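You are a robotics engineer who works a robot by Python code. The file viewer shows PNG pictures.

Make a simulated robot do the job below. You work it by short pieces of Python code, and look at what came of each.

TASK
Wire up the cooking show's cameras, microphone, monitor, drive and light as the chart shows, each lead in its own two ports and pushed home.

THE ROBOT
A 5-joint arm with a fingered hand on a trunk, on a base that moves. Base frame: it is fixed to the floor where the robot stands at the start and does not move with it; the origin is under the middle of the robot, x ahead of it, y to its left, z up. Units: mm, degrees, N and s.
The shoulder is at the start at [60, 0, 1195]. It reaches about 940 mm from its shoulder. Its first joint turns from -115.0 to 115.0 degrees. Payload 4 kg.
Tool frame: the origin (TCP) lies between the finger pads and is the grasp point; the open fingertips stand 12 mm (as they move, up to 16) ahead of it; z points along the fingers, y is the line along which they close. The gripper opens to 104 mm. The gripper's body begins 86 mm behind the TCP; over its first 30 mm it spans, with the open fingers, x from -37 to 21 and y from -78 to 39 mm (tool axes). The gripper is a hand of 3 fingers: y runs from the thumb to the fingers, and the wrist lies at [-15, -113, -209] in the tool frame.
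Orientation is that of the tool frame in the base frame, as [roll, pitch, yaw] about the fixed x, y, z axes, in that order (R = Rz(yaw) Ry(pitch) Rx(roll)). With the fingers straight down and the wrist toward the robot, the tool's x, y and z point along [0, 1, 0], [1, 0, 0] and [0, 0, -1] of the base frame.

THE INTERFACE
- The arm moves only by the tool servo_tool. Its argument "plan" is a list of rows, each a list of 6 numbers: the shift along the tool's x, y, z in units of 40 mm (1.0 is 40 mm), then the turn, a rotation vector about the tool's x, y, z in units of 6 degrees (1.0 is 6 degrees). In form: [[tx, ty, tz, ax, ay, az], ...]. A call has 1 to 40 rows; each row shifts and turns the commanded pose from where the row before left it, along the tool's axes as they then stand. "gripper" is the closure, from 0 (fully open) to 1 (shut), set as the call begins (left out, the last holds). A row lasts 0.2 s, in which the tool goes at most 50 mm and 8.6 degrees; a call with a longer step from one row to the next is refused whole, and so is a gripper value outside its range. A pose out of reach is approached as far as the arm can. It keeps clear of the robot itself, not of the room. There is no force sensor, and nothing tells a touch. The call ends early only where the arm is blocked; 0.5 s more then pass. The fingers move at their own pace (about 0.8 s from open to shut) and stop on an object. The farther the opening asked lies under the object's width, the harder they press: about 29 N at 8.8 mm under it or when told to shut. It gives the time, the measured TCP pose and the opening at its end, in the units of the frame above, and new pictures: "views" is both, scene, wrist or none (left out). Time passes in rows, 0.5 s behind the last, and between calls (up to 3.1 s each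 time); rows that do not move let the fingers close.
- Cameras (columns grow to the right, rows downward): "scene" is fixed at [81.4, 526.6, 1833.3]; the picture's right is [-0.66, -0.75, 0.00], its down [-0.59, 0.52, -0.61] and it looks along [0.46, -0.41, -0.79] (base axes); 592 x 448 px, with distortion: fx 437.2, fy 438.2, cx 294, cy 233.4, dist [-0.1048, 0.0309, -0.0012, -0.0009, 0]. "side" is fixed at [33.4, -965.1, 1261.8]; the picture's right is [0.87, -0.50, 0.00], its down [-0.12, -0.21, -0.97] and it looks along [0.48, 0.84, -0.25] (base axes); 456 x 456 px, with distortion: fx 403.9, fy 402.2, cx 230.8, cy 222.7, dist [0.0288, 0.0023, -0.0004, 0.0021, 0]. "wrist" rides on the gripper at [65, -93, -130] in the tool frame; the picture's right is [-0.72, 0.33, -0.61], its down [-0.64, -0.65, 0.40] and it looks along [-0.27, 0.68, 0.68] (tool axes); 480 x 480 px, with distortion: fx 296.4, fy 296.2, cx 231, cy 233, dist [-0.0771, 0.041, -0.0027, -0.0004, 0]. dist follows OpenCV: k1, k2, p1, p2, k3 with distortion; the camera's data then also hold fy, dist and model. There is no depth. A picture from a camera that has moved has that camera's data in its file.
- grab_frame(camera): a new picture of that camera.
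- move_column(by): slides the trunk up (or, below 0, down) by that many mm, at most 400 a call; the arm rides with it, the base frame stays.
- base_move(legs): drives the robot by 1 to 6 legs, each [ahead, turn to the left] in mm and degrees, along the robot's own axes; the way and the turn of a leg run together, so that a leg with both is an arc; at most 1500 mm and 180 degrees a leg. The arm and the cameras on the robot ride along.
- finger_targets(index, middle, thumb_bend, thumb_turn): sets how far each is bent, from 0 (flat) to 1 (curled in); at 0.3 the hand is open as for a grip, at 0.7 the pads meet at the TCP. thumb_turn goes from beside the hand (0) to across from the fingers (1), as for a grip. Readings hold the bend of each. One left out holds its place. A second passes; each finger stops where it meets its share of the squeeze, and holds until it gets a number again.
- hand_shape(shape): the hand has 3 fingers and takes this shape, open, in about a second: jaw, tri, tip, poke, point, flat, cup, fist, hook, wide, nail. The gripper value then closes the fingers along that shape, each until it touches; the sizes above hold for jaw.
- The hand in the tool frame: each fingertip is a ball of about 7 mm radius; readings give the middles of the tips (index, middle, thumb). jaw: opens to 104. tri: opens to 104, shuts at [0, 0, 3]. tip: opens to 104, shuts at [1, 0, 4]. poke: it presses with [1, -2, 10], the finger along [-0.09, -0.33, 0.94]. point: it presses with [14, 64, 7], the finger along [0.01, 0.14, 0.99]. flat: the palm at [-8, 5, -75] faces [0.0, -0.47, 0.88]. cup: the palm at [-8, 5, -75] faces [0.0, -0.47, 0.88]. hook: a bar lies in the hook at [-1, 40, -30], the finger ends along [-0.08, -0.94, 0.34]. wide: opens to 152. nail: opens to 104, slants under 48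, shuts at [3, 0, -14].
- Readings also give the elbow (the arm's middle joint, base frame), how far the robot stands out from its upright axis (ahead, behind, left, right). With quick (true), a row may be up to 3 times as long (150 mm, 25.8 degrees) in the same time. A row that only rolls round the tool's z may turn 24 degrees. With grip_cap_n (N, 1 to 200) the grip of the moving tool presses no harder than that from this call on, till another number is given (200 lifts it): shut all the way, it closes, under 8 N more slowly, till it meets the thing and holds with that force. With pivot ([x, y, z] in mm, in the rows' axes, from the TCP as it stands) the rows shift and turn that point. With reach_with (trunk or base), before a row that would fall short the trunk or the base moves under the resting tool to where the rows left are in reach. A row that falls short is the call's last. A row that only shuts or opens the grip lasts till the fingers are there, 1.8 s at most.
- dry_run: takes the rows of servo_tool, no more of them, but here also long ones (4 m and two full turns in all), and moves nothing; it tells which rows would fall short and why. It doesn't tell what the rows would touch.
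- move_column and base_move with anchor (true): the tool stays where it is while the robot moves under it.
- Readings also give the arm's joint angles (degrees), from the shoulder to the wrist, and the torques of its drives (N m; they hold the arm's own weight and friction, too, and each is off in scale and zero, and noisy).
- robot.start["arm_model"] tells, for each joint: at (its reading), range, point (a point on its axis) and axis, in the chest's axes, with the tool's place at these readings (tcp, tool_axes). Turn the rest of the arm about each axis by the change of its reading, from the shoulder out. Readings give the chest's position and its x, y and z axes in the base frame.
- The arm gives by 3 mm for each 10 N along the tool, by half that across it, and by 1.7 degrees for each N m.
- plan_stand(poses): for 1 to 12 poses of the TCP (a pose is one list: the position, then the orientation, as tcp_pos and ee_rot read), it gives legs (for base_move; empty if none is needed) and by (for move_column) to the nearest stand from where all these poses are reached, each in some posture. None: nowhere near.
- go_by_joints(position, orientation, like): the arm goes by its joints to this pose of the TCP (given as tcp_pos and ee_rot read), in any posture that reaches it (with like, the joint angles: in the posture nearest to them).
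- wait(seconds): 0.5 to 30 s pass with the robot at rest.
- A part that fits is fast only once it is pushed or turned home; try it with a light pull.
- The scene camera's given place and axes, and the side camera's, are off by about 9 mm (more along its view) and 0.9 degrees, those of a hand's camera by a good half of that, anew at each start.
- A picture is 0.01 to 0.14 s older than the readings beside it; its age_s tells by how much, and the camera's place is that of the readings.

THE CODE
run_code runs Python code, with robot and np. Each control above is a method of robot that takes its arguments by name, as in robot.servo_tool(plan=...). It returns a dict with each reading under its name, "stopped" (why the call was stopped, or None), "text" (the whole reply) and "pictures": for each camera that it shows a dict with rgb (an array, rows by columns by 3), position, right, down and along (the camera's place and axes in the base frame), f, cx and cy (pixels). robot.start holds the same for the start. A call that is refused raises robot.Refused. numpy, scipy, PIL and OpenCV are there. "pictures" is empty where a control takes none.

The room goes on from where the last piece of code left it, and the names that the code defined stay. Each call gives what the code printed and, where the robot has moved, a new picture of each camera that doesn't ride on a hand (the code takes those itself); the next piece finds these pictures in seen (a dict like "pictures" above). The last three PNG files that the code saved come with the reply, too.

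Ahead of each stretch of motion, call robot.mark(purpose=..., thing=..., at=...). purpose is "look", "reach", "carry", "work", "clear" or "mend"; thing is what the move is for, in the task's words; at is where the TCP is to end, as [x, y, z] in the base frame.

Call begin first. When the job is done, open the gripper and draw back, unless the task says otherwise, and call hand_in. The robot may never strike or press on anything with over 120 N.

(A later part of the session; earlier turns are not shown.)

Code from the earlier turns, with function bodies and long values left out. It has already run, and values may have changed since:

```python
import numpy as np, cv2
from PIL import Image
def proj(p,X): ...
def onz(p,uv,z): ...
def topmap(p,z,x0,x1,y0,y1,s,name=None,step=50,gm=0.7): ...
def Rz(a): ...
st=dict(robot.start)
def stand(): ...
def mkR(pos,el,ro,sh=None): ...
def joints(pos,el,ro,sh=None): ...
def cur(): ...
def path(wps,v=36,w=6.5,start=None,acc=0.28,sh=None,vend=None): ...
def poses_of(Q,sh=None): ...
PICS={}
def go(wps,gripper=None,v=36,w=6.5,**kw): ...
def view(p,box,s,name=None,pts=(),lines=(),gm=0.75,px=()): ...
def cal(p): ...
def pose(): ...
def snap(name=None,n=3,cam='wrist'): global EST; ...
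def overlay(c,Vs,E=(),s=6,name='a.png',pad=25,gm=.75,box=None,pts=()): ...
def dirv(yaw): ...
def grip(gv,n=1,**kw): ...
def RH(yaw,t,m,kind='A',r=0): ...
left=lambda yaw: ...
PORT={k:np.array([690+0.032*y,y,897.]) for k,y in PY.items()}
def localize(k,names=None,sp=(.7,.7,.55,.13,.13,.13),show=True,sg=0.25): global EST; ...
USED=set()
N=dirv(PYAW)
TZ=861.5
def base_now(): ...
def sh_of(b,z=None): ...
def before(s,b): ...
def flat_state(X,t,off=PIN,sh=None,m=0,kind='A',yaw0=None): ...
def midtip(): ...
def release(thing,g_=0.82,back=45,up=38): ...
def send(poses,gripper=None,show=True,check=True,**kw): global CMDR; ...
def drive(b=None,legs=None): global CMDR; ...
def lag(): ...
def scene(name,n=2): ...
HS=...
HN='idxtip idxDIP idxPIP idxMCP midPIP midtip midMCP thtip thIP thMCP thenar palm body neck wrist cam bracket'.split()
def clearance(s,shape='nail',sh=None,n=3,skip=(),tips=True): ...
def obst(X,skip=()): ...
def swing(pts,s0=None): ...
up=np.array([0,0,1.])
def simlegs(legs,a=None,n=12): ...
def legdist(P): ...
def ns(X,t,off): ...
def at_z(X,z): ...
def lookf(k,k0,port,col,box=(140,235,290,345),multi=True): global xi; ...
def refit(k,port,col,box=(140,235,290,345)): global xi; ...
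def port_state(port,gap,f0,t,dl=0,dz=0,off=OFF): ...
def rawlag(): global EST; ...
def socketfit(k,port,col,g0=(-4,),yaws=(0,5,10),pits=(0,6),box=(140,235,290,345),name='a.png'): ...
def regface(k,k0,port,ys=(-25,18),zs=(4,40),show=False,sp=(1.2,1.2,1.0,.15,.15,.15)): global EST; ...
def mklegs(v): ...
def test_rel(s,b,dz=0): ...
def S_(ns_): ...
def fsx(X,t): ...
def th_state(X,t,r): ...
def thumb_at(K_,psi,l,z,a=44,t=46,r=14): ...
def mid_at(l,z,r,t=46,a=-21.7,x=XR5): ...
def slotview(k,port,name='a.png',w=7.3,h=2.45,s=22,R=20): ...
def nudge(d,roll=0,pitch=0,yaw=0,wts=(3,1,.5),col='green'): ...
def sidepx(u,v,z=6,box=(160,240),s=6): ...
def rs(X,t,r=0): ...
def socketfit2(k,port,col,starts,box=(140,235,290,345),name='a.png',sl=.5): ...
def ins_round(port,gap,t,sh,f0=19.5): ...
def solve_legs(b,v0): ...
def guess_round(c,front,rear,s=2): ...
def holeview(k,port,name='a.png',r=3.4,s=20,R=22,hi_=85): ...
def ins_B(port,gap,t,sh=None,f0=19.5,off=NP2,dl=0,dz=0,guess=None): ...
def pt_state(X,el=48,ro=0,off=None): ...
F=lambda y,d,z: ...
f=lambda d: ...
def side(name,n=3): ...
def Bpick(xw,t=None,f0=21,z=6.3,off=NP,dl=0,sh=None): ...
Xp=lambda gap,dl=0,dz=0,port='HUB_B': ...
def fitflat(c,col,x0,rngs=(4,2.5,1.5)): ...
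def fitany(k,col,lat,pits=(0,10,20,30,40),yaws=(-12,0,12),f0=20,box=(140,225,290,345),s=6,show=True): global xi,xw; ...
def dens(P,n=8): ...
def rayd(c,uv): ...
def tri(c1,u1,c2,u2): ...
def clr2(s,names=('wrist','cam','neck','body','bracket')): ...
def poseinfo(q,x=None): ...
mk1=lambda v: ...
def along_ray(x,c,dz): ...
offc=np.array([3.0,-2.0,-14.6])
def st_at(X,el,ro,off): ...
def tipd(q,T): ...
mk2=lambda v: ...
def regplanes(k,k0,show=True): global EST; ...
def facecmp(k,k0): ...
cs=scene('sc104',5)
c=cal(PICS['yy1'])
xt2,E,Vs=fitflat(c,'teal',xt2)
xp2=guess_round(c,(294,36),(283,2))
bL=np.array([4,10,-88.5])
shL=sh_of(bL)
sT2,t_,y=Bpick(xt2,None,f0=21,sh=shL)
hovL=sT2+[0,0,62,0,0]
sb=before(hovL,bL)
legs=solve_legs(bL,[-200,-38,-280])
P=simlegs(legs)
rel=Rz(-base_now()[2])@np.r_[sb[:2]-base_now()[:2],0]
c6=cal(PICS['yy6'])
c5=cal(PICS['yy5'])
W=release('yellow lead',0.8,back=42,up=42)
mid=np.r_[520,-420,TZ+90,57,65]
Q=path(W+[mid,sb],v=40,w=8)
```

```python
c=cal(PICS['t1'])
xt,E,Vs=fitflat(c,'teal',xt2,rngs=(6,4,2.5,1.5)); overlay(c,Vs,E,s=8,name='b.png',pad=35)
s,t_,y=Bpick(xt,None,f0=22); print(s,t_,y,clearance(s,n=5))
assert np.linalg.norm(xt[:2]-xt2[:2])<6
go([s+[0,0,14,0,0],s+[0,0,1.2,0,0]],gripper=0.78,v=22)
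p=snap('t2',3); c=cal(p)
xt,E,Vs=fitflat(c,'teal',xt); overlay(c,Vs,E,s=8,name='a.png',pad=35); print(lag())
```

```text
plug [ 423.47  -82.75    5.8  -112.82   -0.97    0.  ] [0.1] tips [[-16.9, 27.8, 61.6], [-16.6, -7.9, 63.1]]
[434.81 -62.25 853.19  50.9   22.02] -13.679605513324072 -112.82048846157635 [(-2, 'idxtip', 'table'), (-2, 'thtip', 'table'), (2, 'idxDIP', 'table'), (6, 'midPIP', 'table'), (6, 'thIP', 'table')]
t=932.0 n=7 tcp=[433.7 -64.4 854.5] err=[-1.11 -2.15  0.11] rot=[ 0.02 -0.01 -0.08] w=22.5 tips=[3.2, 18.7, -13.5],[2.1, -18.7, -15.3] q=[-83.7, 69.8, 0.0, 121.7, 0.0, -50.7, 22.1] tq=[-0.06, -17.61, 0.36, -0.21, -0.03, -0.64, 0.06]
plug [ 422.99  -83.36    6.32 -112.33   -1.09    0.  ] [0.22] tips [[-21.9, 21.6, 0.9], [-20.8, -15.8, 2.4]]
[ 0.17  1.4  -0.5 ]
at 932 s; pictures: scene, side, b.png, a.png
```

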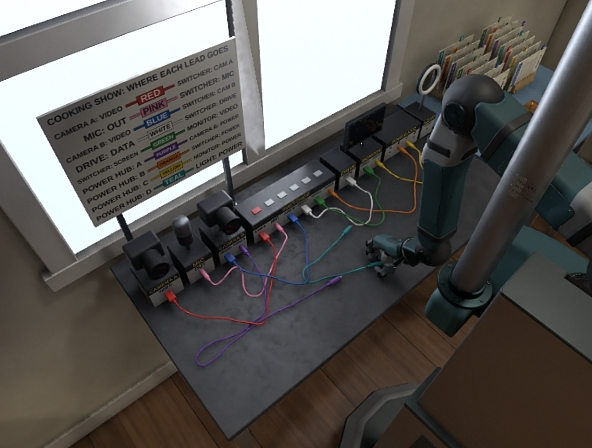

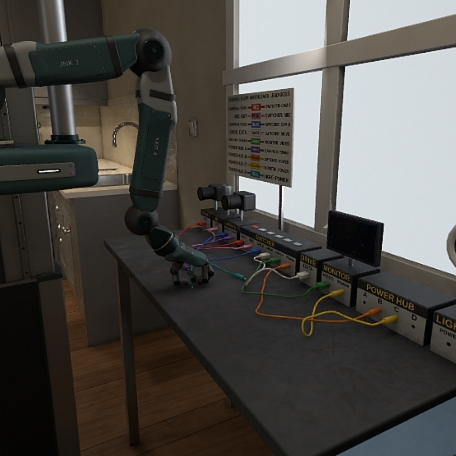

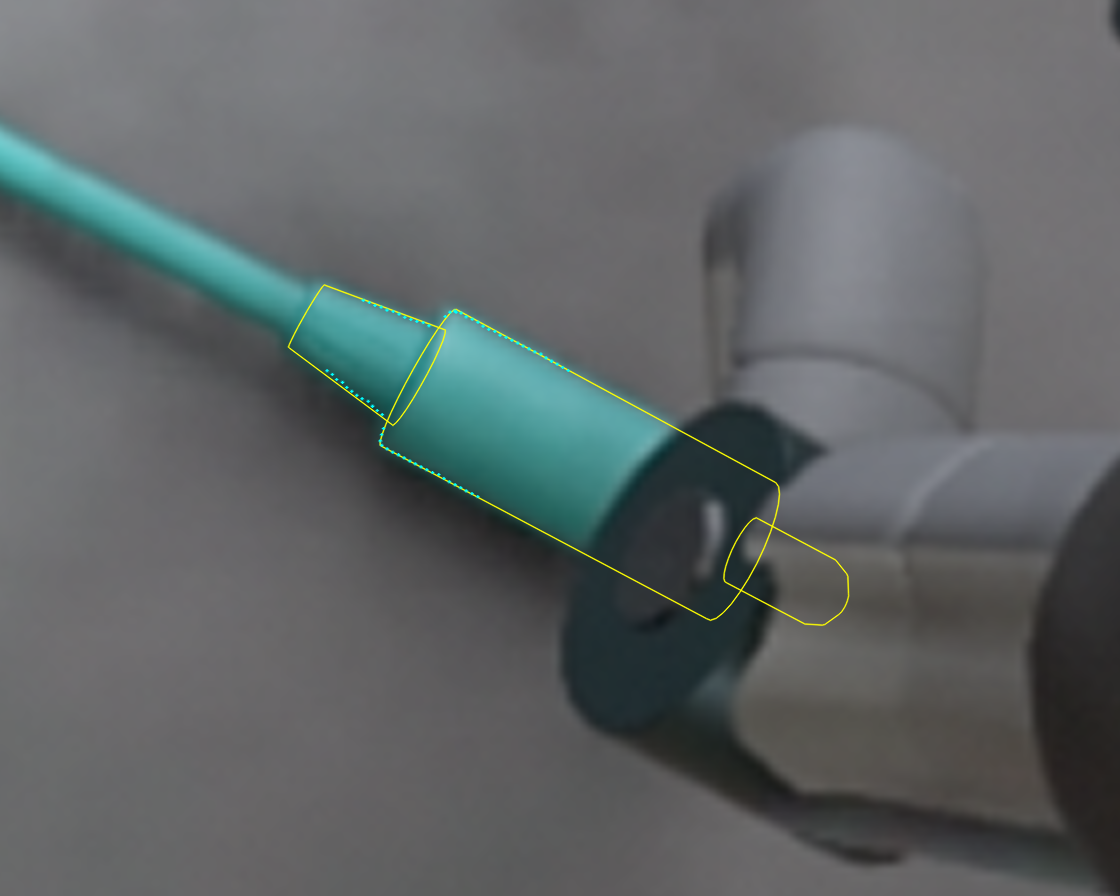

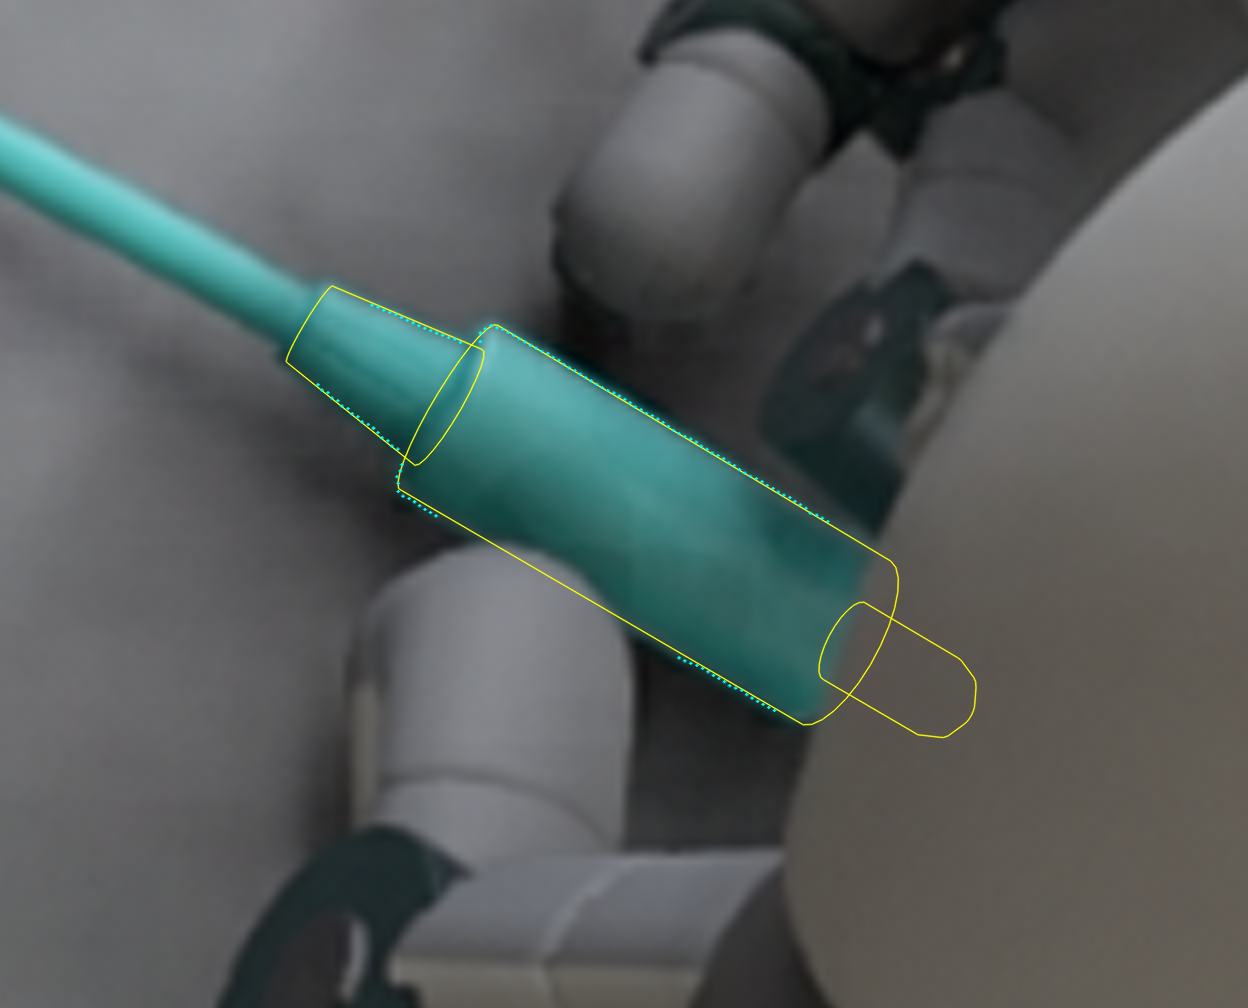

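```python
s0=cur(); P_,R_=pose(); X=P_+R_@offc-left(xt[3])*.7-up*2.0
s1=st_at(X,s0[3]-3,s0[4],offc)
send(poses_of([s1,s1]),gripper=1.0,grip_cap_n=3.5)
grip(1.0)
p=snap('t3',2); c=cal(p)
xt,E,Vs=fitflat(c,'teal',xt); overlay(c,Vs,E,s=8,name='a.png',pad=35); print(lag())
```

```text
t=932.9 n=2 tcp=[433.6 -63.6 853.7] err=[-0.59  0.17  0.73] rot=[ 0.03 -0.18  0.02] w=9.6 tips=[4.0, 10.2, -13.3],[3.0, -15.9, -15.2] q=[-83.7, 71.5, 0.0, 122.0, 0.0, -55.7, 22.0] tq=[-0.51, -15.92, 0.3, 0.72, -0.02, -0.01, 0.06]
t=933.5 tcp=[433.0, -63.1, 852.9] w=7.6 tips=[[3.0, 9.6, -14.4], [-8.5, -3.3, -52.5], [3.8, -13.3, -16.4]] bend=[0.75, 0.96, 0.5, 1.0] tq=[-0.21, -17.23, 0.26, 0.28, 0.03, -0.59, 0.03]
plug [ 422.12  -81.42    6.16 -111.6    -1.03    0.  ] [0.09] tips [[-20.4, 13.0, 0.1], [-21.2, -10.0, 1.1]]
[0.85 0.28 0.13]
at 934 s; pictures: scene, side, a.png
```

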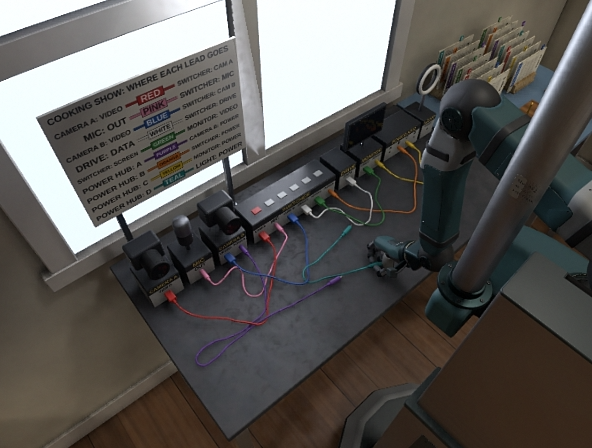

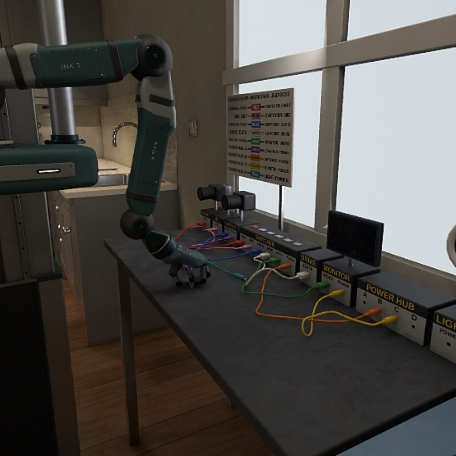

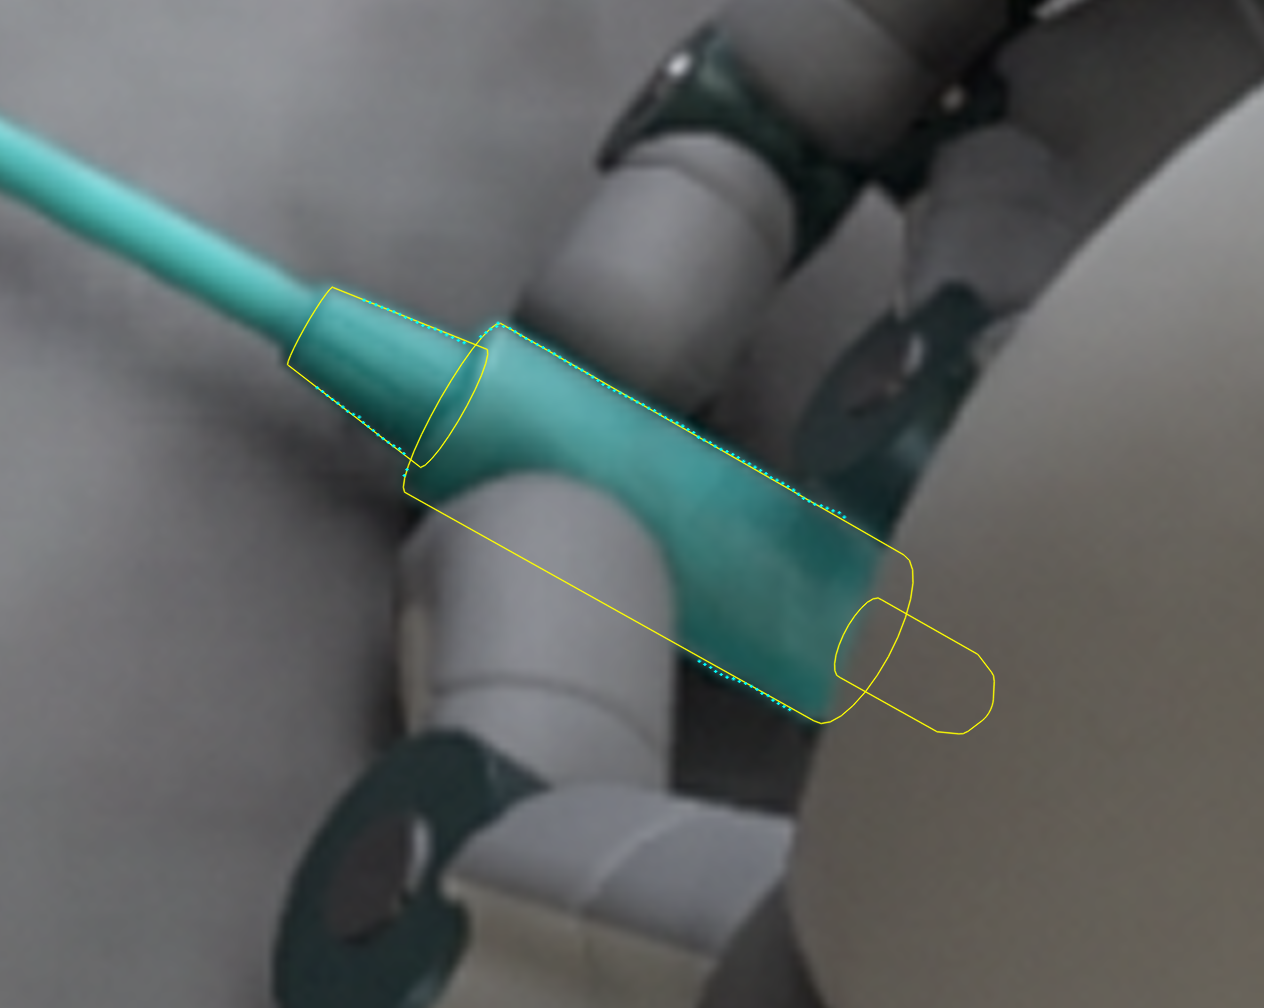

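```python
import inspect
cs=scene('sT0'); topmap(cs,TZ+3,300,760,-720,260,1.3,name='a.png')
view(cs,(0,0,592,448),2,name='b.png')
view(cal(PICS['t3']),(0,0,480,480),2,name='c.png')
print(st)
```

```text
{'stopped': None, 'text': "time: 933.5\ntcp_pos: [433.0, -63.1, 852.9]\nee_rot: [176.9, -14.6, 67.9]\ngripper_width: 7.6\nshape: nail\nbend: [0.75, 0.96, 0.5, 1.0]\nfingertips: [[3.0, 9.6, -14.4], [-8.5, -3.3, -52.5], [3.8, -13.3, -16.4]]\njoint angles: [-83.7, 71.6, 0.0, 122.0, 0.0, -55.7, 22.0]\njoint torques: [-0.21, -17.23, 0.26, 0.28, 0.03, -0.59, 0.03]\nelbow: [342.8, -81.8, 1400.9]\njoints allow a turn about the tool's z of: [0.0, 0.0]\ntrunk travel left (down, up): [-841.0, 149.0]\nrobot x, y, heading: [6.9, 12.3, -89.4]\nstands out: [286.0, 286.0, 474.0, 326.0]\nchest position: [5.4, 10.0, 1327.1]\nchest axes: [[0.0154, -0.9999, 0.0001], [0.9999, 0.0154, -0.0001], [0.0001, 0.0001, 1.0]]", 'time': 933.5, 'tcp_pos': [433.0, -63.1, 852.9], 'ee_rot': [176.9, -14.6, 67.9], 'gripper_width': 7.6, 'shape': 'nail', 'bend': [0.75, 0.96, 0.5, 1.0], 'fingertips': [[3.0, 9.6, -14.4], [-8.5, -3.3, -52.5], [3.8, -13.3, -16.4]], 'joint angles': [-83.7, 71.6, 0.0, 122.0, 0.0, -55.7, 22.0], 'joint torques': [-0.21, -17.23, 0.26, 0.28, 0.03, -0.59, 0.03], 'elbow': [342.8, -81.8, 1400.9], "joints allow a turn about the tool's z of": [0.0, 0.0], 'trunk travel left (down, up)': [-841.0, 149.0], 'robot x, y, heading': [6.9, 12.3, -89.4], 'stands out': [286.0, 286.0, 474.0, 326.0], 'chest position': [5.4, 10.0, 1327.1], 'chest axes': [[0.0154, -0.9999, 0.0001], [0.9999, 0.0154, -0.0001], [0.0001, 0.0001, 1.0]]}
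at 934 s; pictures: a.png, b.png, c.png
```

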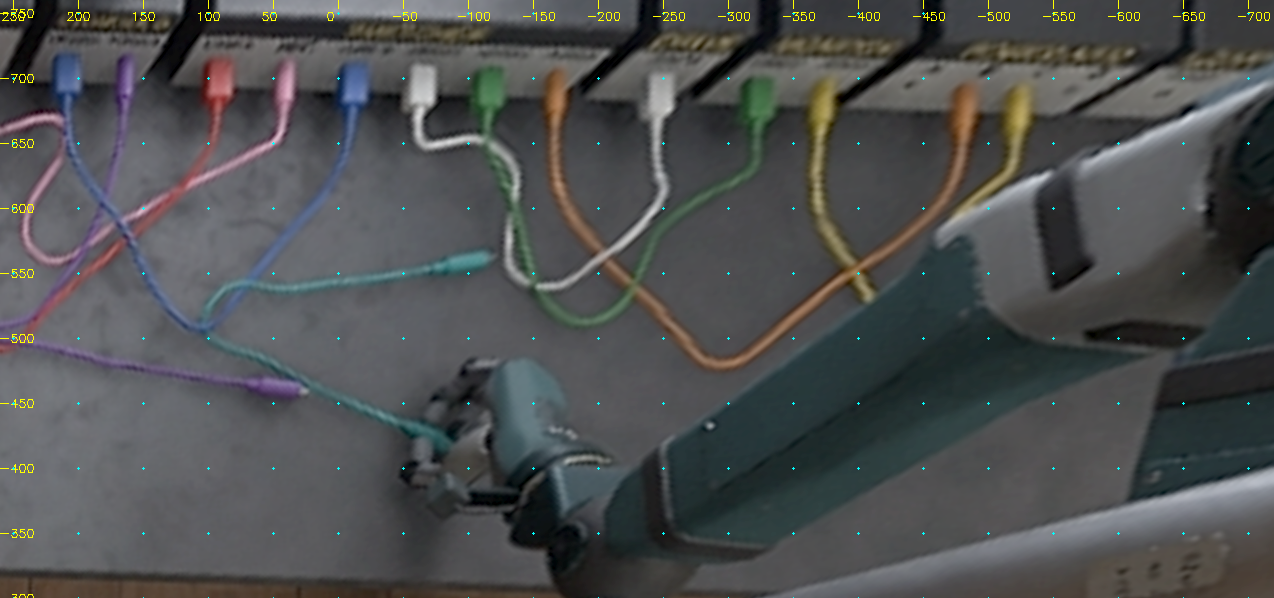

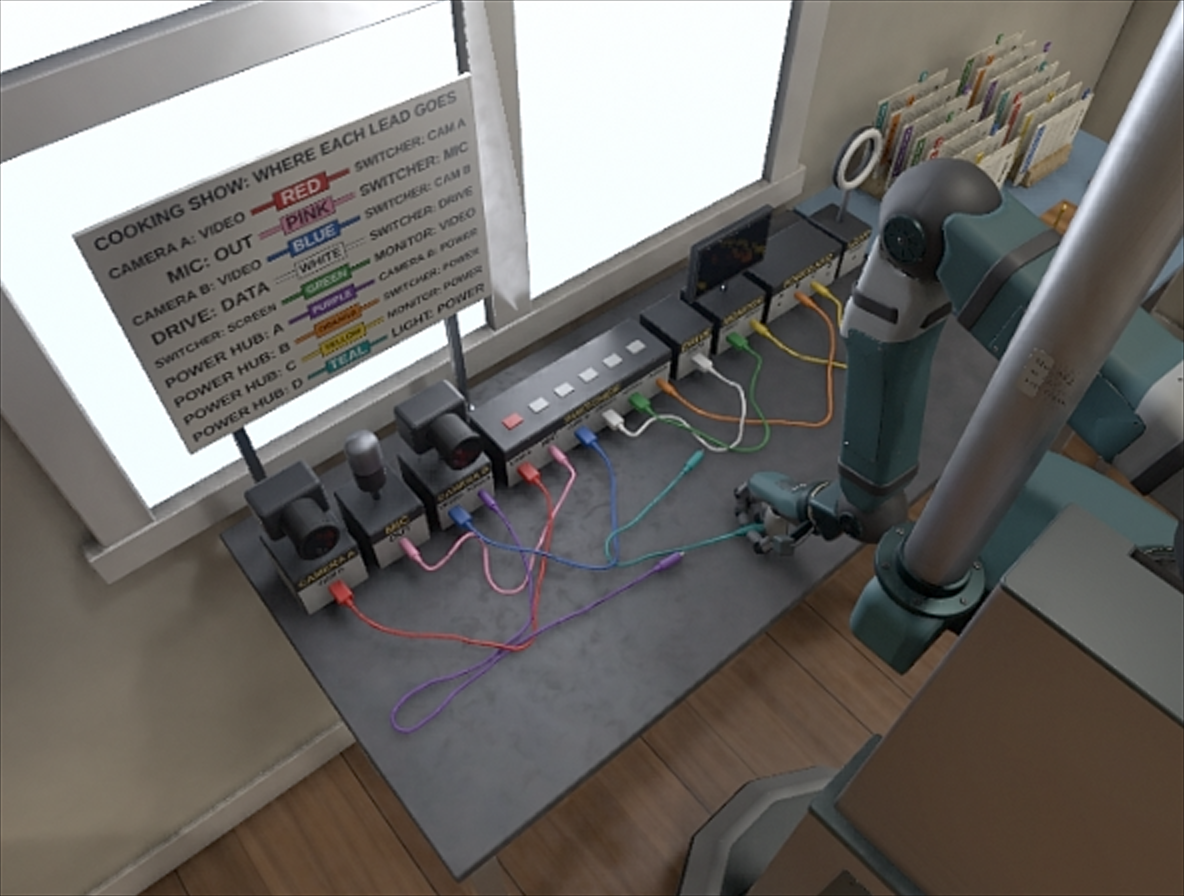

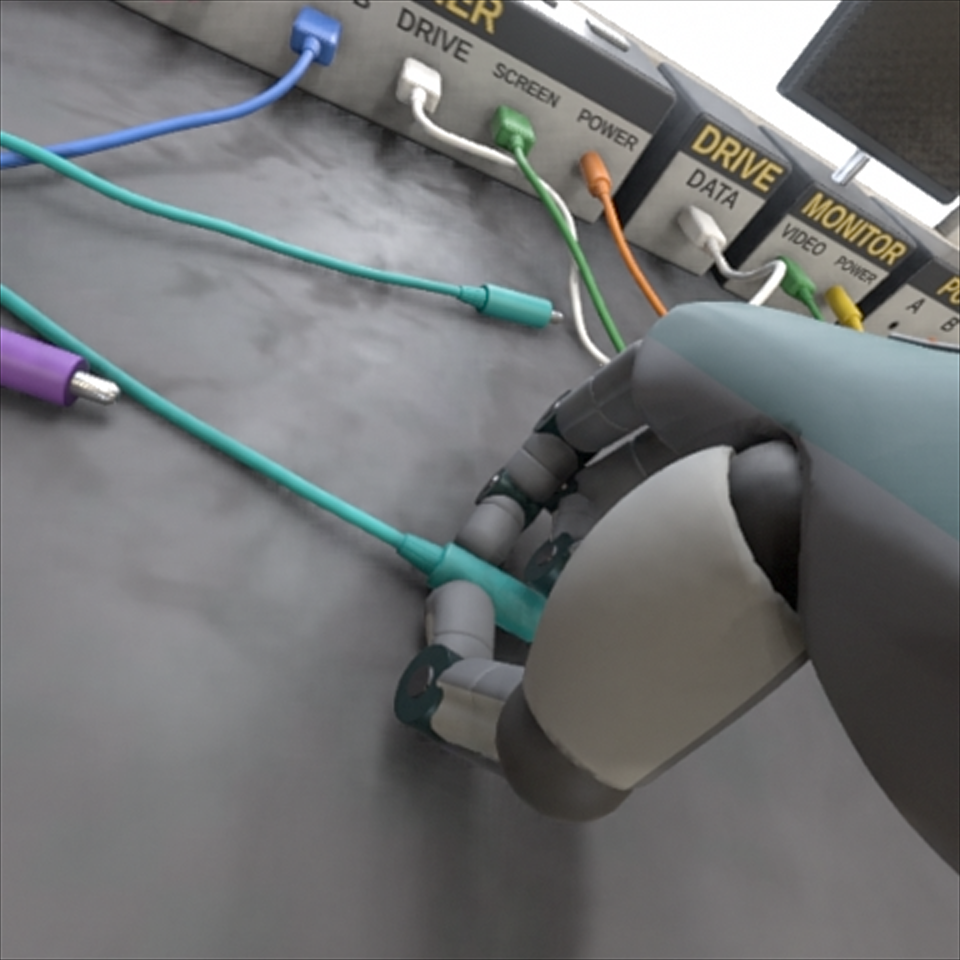

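```python
G=RH(0,-13.7,0,'B').T; m=midtip(); xi=np.r_[m@G+[20.8,-.7,0],0,0,0]
s0=cur(); print(s0,poseinfo(s0),joints(s0[:3],s0[3],s0[4]))
X0=s0[:3]+mkR(s0[:3],s0[3],s0[4])@m
for yw in (-115,-125,-135):
    W=swing([(X0+up*10+dirv(-112)*2,-111.6),(X0+dirv(-113)*45+up*34,-113+(yw+115)*.2),([338,-280,TZ+45],yw)])
    for q in W: print(yw,q.round(1),poseinfo(q),joints(q[:3],q[3],q[4]).round(0),clearance(q))
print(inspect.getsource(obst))
```

```text
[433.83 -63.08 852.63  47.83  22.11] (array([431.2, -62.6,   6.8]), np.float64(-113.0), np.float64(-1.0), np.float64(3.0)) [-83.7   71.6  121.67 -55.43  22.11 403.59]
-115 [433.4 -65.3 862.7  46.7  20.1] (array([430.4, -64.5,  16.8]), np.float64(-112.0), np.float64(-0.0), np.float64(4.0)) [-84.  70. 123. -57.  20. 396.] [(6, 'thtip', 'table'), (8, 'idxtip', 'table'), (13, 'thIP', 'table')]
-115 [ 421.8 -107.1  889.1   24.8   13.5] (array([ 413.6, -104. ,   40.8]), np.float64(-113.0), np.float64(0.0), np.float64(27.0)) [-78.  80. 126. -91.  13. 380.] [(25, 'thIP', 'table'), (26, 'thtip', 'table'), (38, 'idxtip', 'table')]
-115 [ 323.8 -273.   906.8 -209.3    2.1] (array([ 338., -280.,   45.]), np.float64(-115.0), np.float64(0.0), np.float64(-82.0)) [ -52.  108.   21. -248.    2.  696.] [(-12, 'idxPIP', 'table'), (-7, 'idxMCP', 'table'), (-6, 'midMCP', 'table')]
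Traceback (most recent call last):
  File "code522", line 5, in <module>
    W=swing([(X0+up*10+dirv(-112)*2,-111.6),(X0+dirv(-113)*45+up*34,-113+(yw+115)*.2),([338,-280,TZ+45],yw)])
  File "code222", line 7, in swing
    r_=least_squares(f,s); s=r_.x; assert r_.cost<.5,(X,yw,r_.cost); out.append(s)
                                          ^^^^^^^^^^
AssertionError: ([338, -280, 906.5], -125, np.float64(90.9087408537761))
at 934 s; pictures: none, as the robot has not moved
```

```python
s0=cur(); el,ro=46.5,21.0
W=[st_at(X0+up*9+dirv(-112)*2,47.3,21.6,m),st_at(np.array([414,-108,TZ+30.]),el,ro,m),st_at(np.array([380,-195,TZ+33.]),el,ro,m),st_at(np.array([342,-285,TZ+33.]),el,ro,m)]
for q in W: print(q.round(1),poseinfo(q),joints(q[:3],q[3],q[4]).round(0),clearance(q))
robot.mark(purpose='carry',thing='teal lead',at=[float(v) for v in W[-1][:3]])
go(W,v=24,w=5)
snap('t4'); cs=scene('sT1'); topmap(cs,TZ+3,300,760,-720,260,1.3,name='a.png'); view(cal(PICS['t4']),(0,0,480,480),2,name='b.png');
```

```text
[433.2 -65.  861.7  47.3  21.6] (array([430.4, -64.5,  15.8]), np.float64(-113.0), np.float64(-1.0), np.float64(4.0)) [-83.  70. 123. -56.  22. 397.] [(5, 'thtip', 'table'), (7, 'idxtip', 'table'), (12, 'idxDIP', 'table')]
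[ 416.9 -109.   875.9   46.5   21. ] (array([ 414., -108.,   30.]), np.float64(-119.0), np.float64(-1.0), np.float64(4.0)) [-77.  68. 127. -59.  21. 377.] [(19, 'thtip', 'table'), (22, 'idxtip', 'table'), (26, 'thIP', 'table')]
[ 382.6 -196.7  878.9   46.5   21. ] (array([ 380., -195.,   33.]), np.float64(-132.0), np.float64(-1.0), np.float64(4.0)) [-64.  68. 129. -61.  21. 367.] [(22, 'thtip', 'table'), (25, 'idxtip', 'table'), (29, 'thIP', 'table')]
[ 344.2 -287.2  878.9   46.5   21. ] (array([ 342., -285.,   33.]), np.float64(-145.0), np.float64(-1.0), np.float64(4.0)) [-50.  68. 128. -59.  21. 374.] [(22, 'thtip', 'table'), (25, 'idxtip', 'table'), (29, 'thIP', 'table')]
t=936.6 n=14 tcp=[ 345.5 -285.3  880.7] err=[1.34 1.92 1.77] rot=[0.12 0.07 0.1 ] w=7.6 tips=[3.0, 9.6, -14.4],[3.5, -13.3, -14.5] q=[-50.4, 67.7, 0.0, 128.1, 0.0, -59.2, 21.2] tq=[0.2, -17.12, 0.16, 0.29, -0.06, -0.73, 0.05]
at 937 s; pictures: scene, side, a.png, b.png
```

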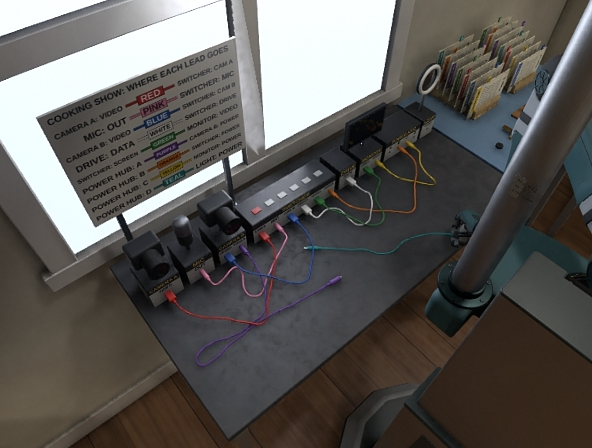

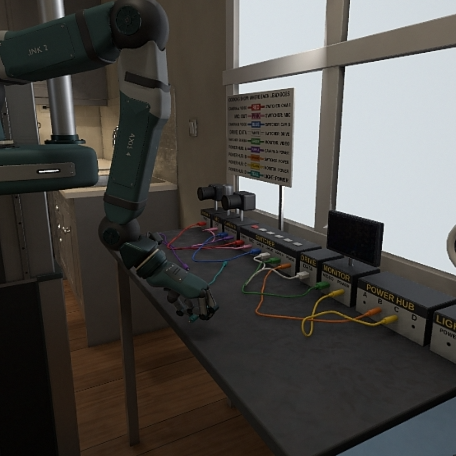

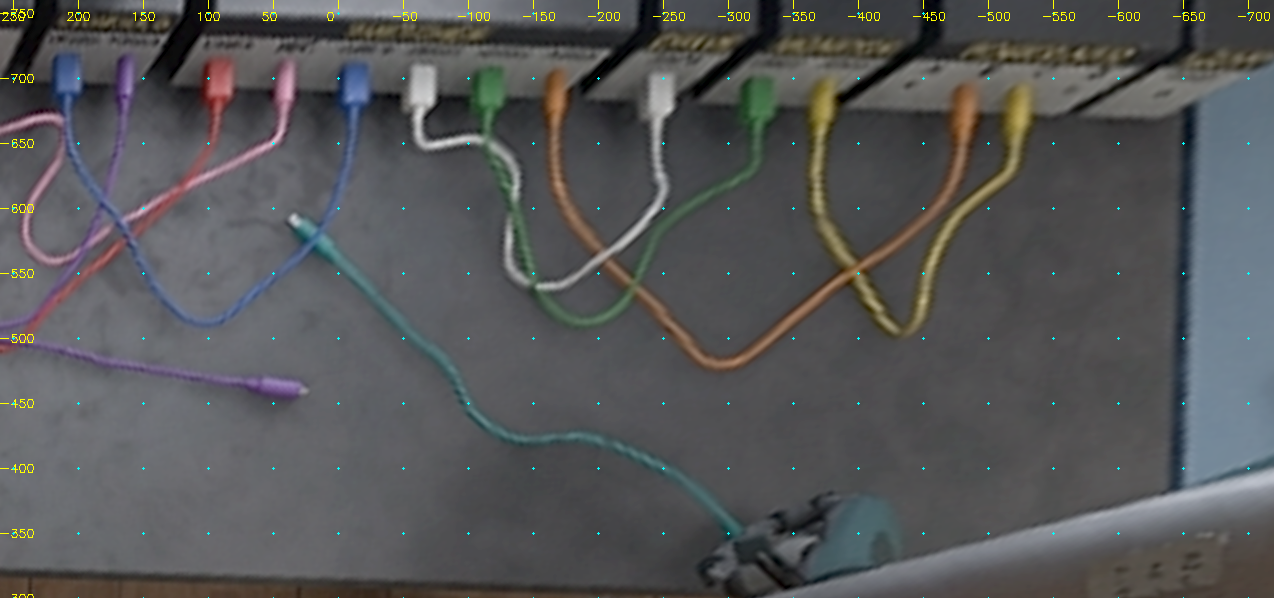

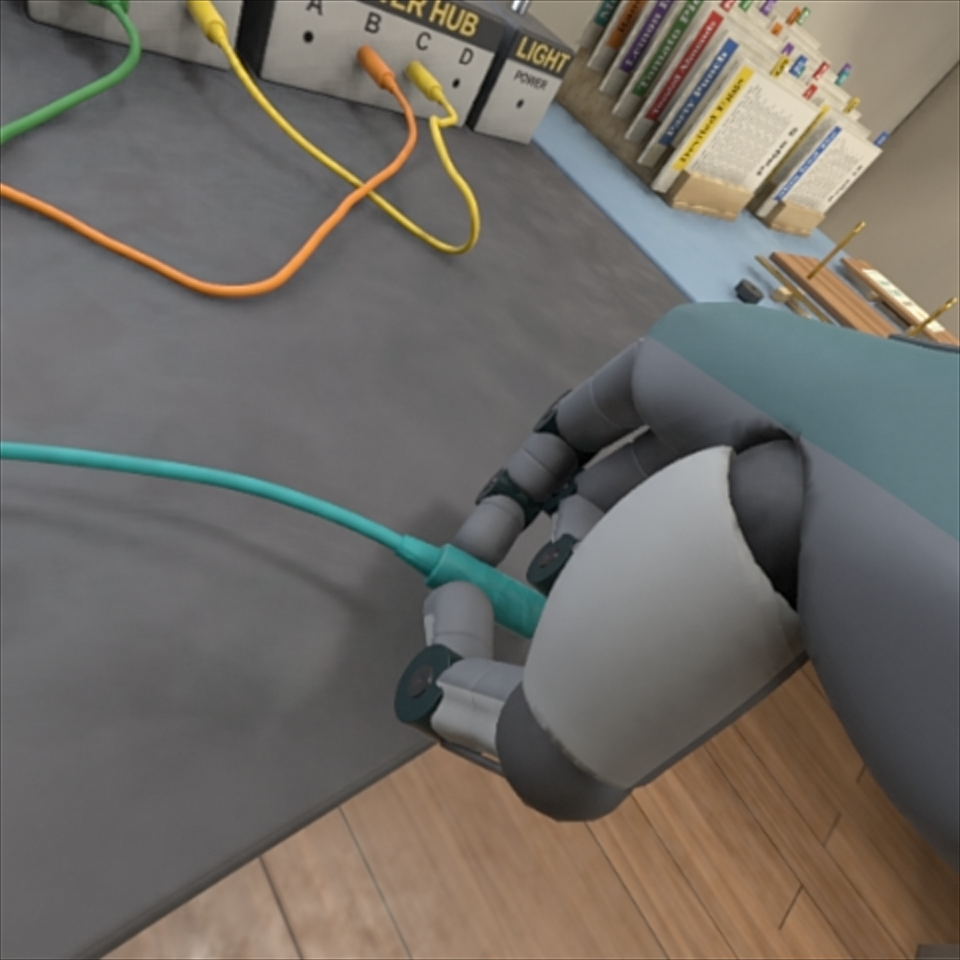

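```python
c=cal(PICS['t4'])
for nm,px,z in [('nut',(747,293),5),('post1',(812,277),15),('post2',(912,337),15),('strip',(758,258),5),('brass',(780,295),5),('board',(772,256),15)]:
    print(nm,onz(c,np.array(px)/2,TZ+z).round(0))
b=onz(c,np.array((812,277))/2,TZ+15)
for h in (40,60,80,100): print(h,proj(c,b+up*h)*2)
s0=cur(); R=mkR(s0[:3],s0[3],s0[4])
for (pt,r),nm in zip(HS['nail'],HN): print(nm,(s0[:3]+R@np.array(pt,float)-[0,0,TZ]).round(0),r)
print(base_now(),stand())
sd=side('sd'); view(sd,(150,200,456,456),3,name='a.png');
```

```text
nut [ 476. -752.  866.]
post1 [ 489. -944.  876.]
post2 [  381. -1084.   876.]
strip [ 531. -882.  866.]
brass [ 472. -829.  866.]
board [ 521. -884.  876.]
40 [842.06 247.  ]
60 [858.1  231.03]
80 [874.91 214.32]
100 [892.61 196.78]
idxtip [ 351. -295.   33.] 7
idxDIP [ 358. -306.   39.] 8
idxPIP [ 363. -320.   60.] 10
idxMCP [ 349. -310.   96.] 14
midPIP [ 346. -315.   44.] 9
midtip [ 324. -292.   65.] 8
midMCP [ 333. -321.   91.] 14
thtip [ 335. -274.   31.] 7
thIP [ 323. -259.   41.] 10
thMCP [ 312. -255.   70.] 19
thenar [ 300. -258.   98.] 22
palm [ 320. -301.  110.] 30
body [ 289. -271.  130.] 35
neck [ 254. -244.  165.] 38
wrist [ 218. -218.  209.] 52
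cam [ 314. -182.  157.] 21
bracket [ 289. -201.  167.] 11
[  5.5    9.8  -89.12] [   6.42  -50.19 1327.09  -89.12]
at 937 s; pictures: a.png
```

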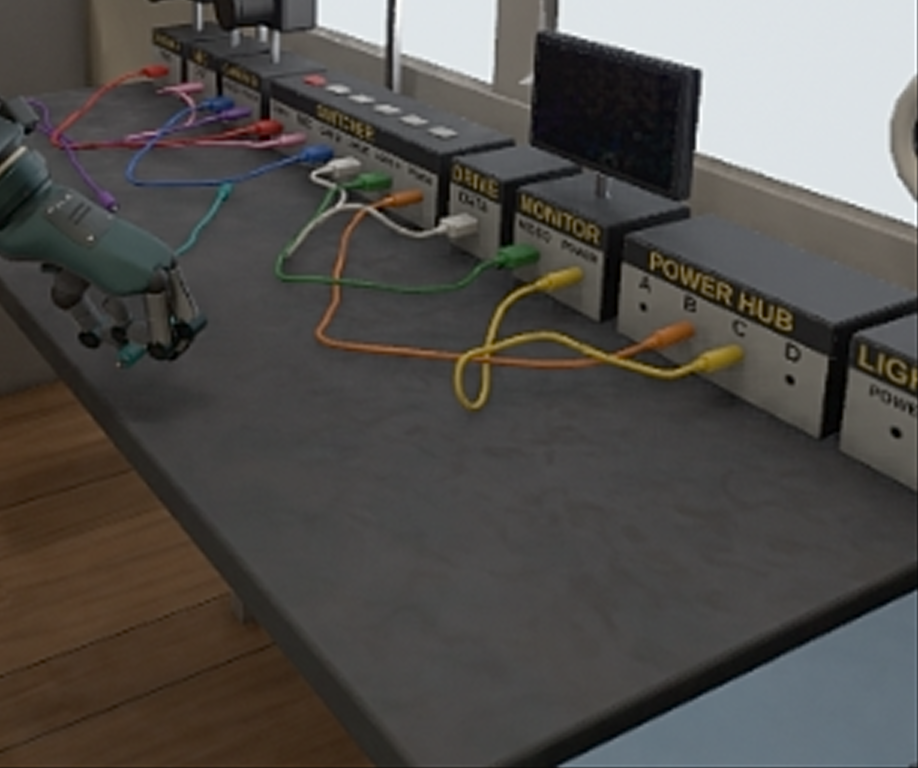

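```python
robot.mark(purpose='carry',thing='teal lead',at=[352.,-710.,881.])
drive(legs=[[425.,0.]])
snap('t5'); cs=scene('sT2'); topmap(cs,TZ+3,300,760,-720,260,1.3,name='a.png'); view(cal(PICS['t5']),(0,0,480,480),2,name='b.png'); print(st['gripper_width'])
sd=side('sd'); view(sd,(100,200,456,456),3,name='c.png');
```

```text
base 939.8 [  12.7  -405.4   -89.11] shoulder [  13.64 -465.39 1327.27  -89.11] tcp [349.7, -700.2, 878.7]
7.6
at 940 s; pictures: scene, side, a.png, b.png, c.png
```

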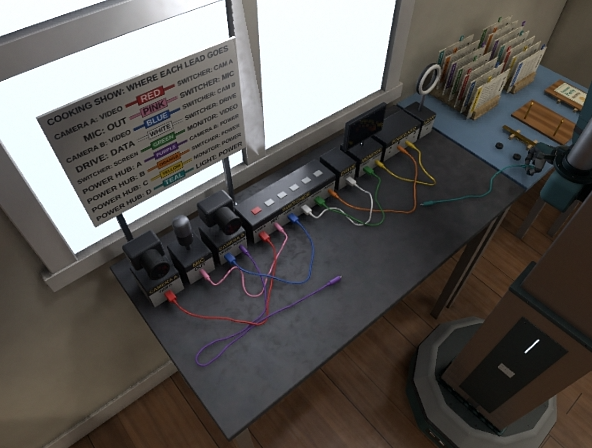

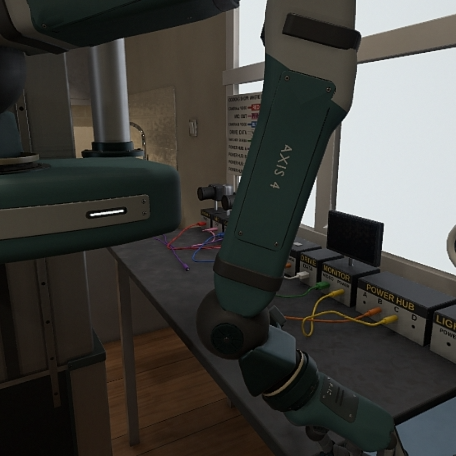

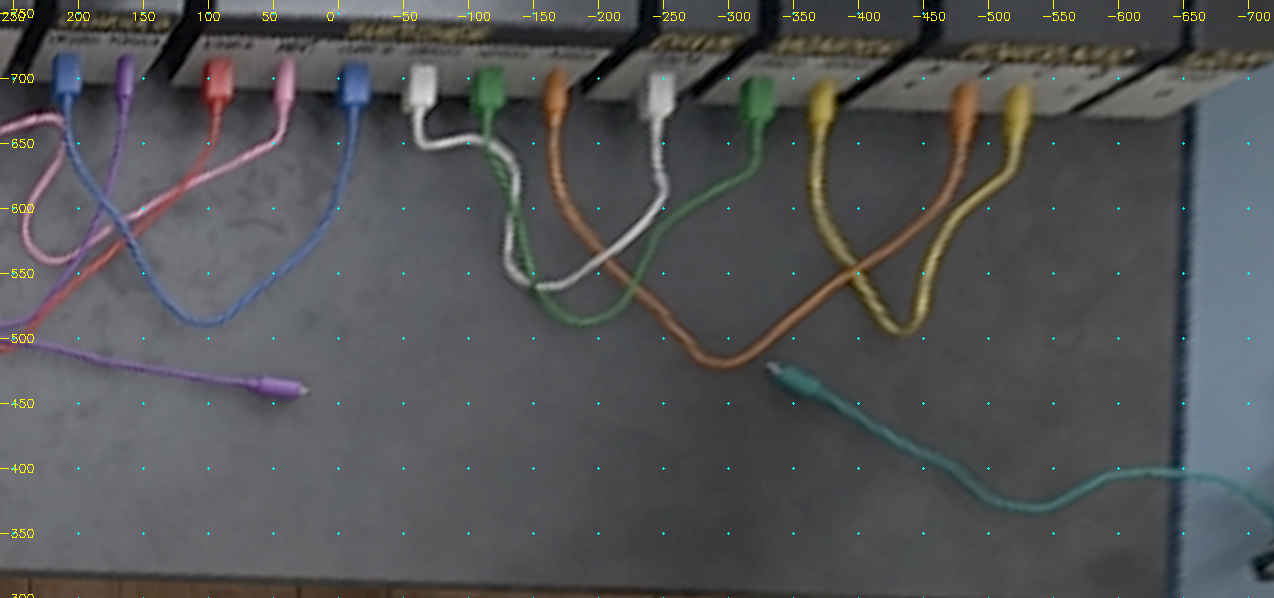

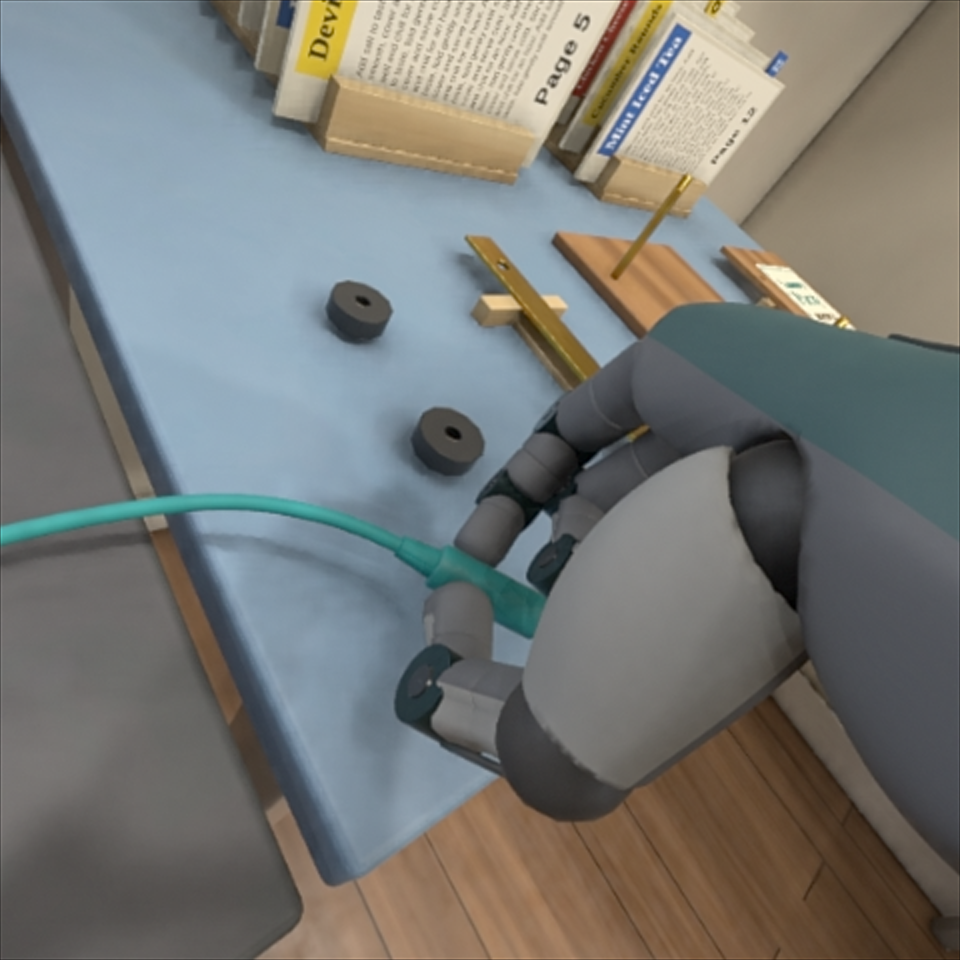

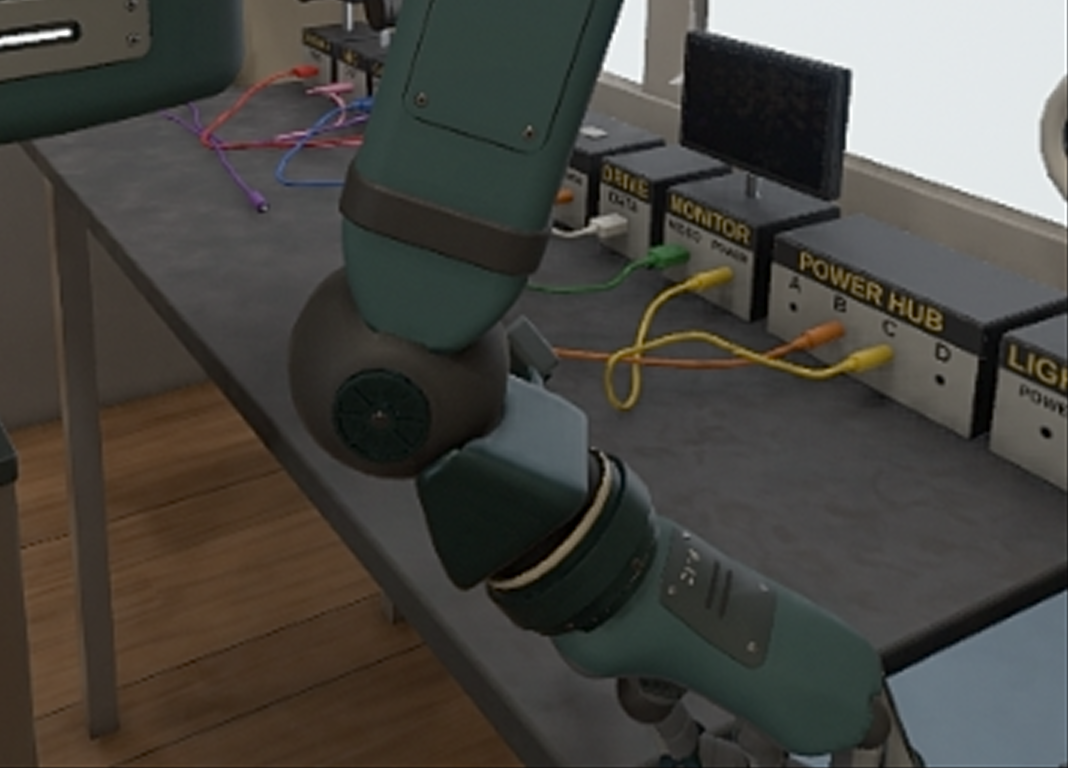

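```python
import linecache
m=midtip()
sL,y=flat_state(np.r_[497,-598,TZ+13.],12.5,off=m); print(sL,y-180)
W=[st_at(np.array([425,-660,TZ+33.]),46.8,21,m),st_at(np.array([482,-612,TZ+24.]),47.5,21,m),sL]
for q in W: print(q.round(1),poseinfo(q),joints(q[:3],q[3],q[4]).round(0),clearance(q))
robot.mark(purpose='carry',thing='teal lead',at=[float(v) for v in PORT['LIGHT']-N*45])
go(W,v=26,w=5)
snap('t6'); print(localize('t6')); cs=scene('sT3'); topmap(cs,TZ+3,300,760,-720,-200,2,name='c.png'); view(cal(PICS['t6']),(0,0,480,480),2,name='b.png')
fitany('t6','teal',.7,pits=(0,),yaws=(-6,0,6),f0=20.8,box=(180,240,300,340),s=8)
print(poseinfo(cur()))
```

```text
[ 498.5  -599.08  859.69   51.24   20.22] -124.45277533230475
[ 427.3 -661.8  879.9   46.8   21. ] (array([ 425., -660.,   33.]), np.float64(-135.0), np.float64(-1.0), np.float64(4.0)) [-60.  67. 121. -51.  21. 407.] [(23, 'thtip', 'table'), (26, 'idxtip', 'table'), (30, 'thIP', 'table')]
[ 484.4 -613.4  870.8   47.5   21. ] (array([ 482., -612.,   24.]), np.float64(-127.0), np.float64(-0.0), np.float64(3.0)) [-69.  68. 114. -44.  21. 442.] [(15, 'thtip', 'table'), (16, 'idxtip', 'table'), (21, 'idxDIP', 'table')]
[ 498.5 -599.1  859.7   51.2   20.2] (array([ 497., -598.,   13.]), np.float64(-124.0), np.float64(1.0), np.float64(-0.0)) [-71.  69. 110. -37.  20. 461.] [(4, 'thtip', 'table'), (5, 'idxtip', 'table'), (9, 'idxDIP', 'table')]
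t=942.3 n=11 tcp=[ 497.4 -599.3  861.1] err=[-1.1  -0.22  1.41] rot=[-0.16  0.11 -0.05] w=7.6 tips=[3.0, 9.6, -14.4],[3.5, -13.3, -14.5] q=[-70.5, 68.7, 0.0, 110.0, 0.0, -37.5, 20.0] tq=[-0.26, -18.96, 0.12, -1.85, -0.02, -0.82, 0.12]
loc t6 [ 0.49 -0.34  0.32  0.   -0.05 -0.04] ['HUB_D', 'LIGHT'] max px 0.08
[ 0.49 -0.34  0.32  0.   -0.05 -0.04]
620 [20.7 -3.  16.6 -1.5  7.9  0. ] [0.1] [-20.6  12.1   0.9 -20.4 -10.8   1.1]
526 [20.4 -4.4 18.6 -5.4 13.4  0. ] [0.13] [-21.4  12.    1.1 -19.7 -10.8   1. ]
526 [20.4 -4.3 18.5 -5.1 13.1  0. ] [0.13] [-21.4  12.    1.1 -19.8 -10.8   1. ]
world [ 484.21 -614.79  878.88 -126.04    9.33    0.08]
(array([ 496.7, -598.7,   15.1]), np.float64(-126.0), np.float64(9.0), np.float64(0.0))
at 942 s; pictures: scene, side, c.png, b.png, a.png
```

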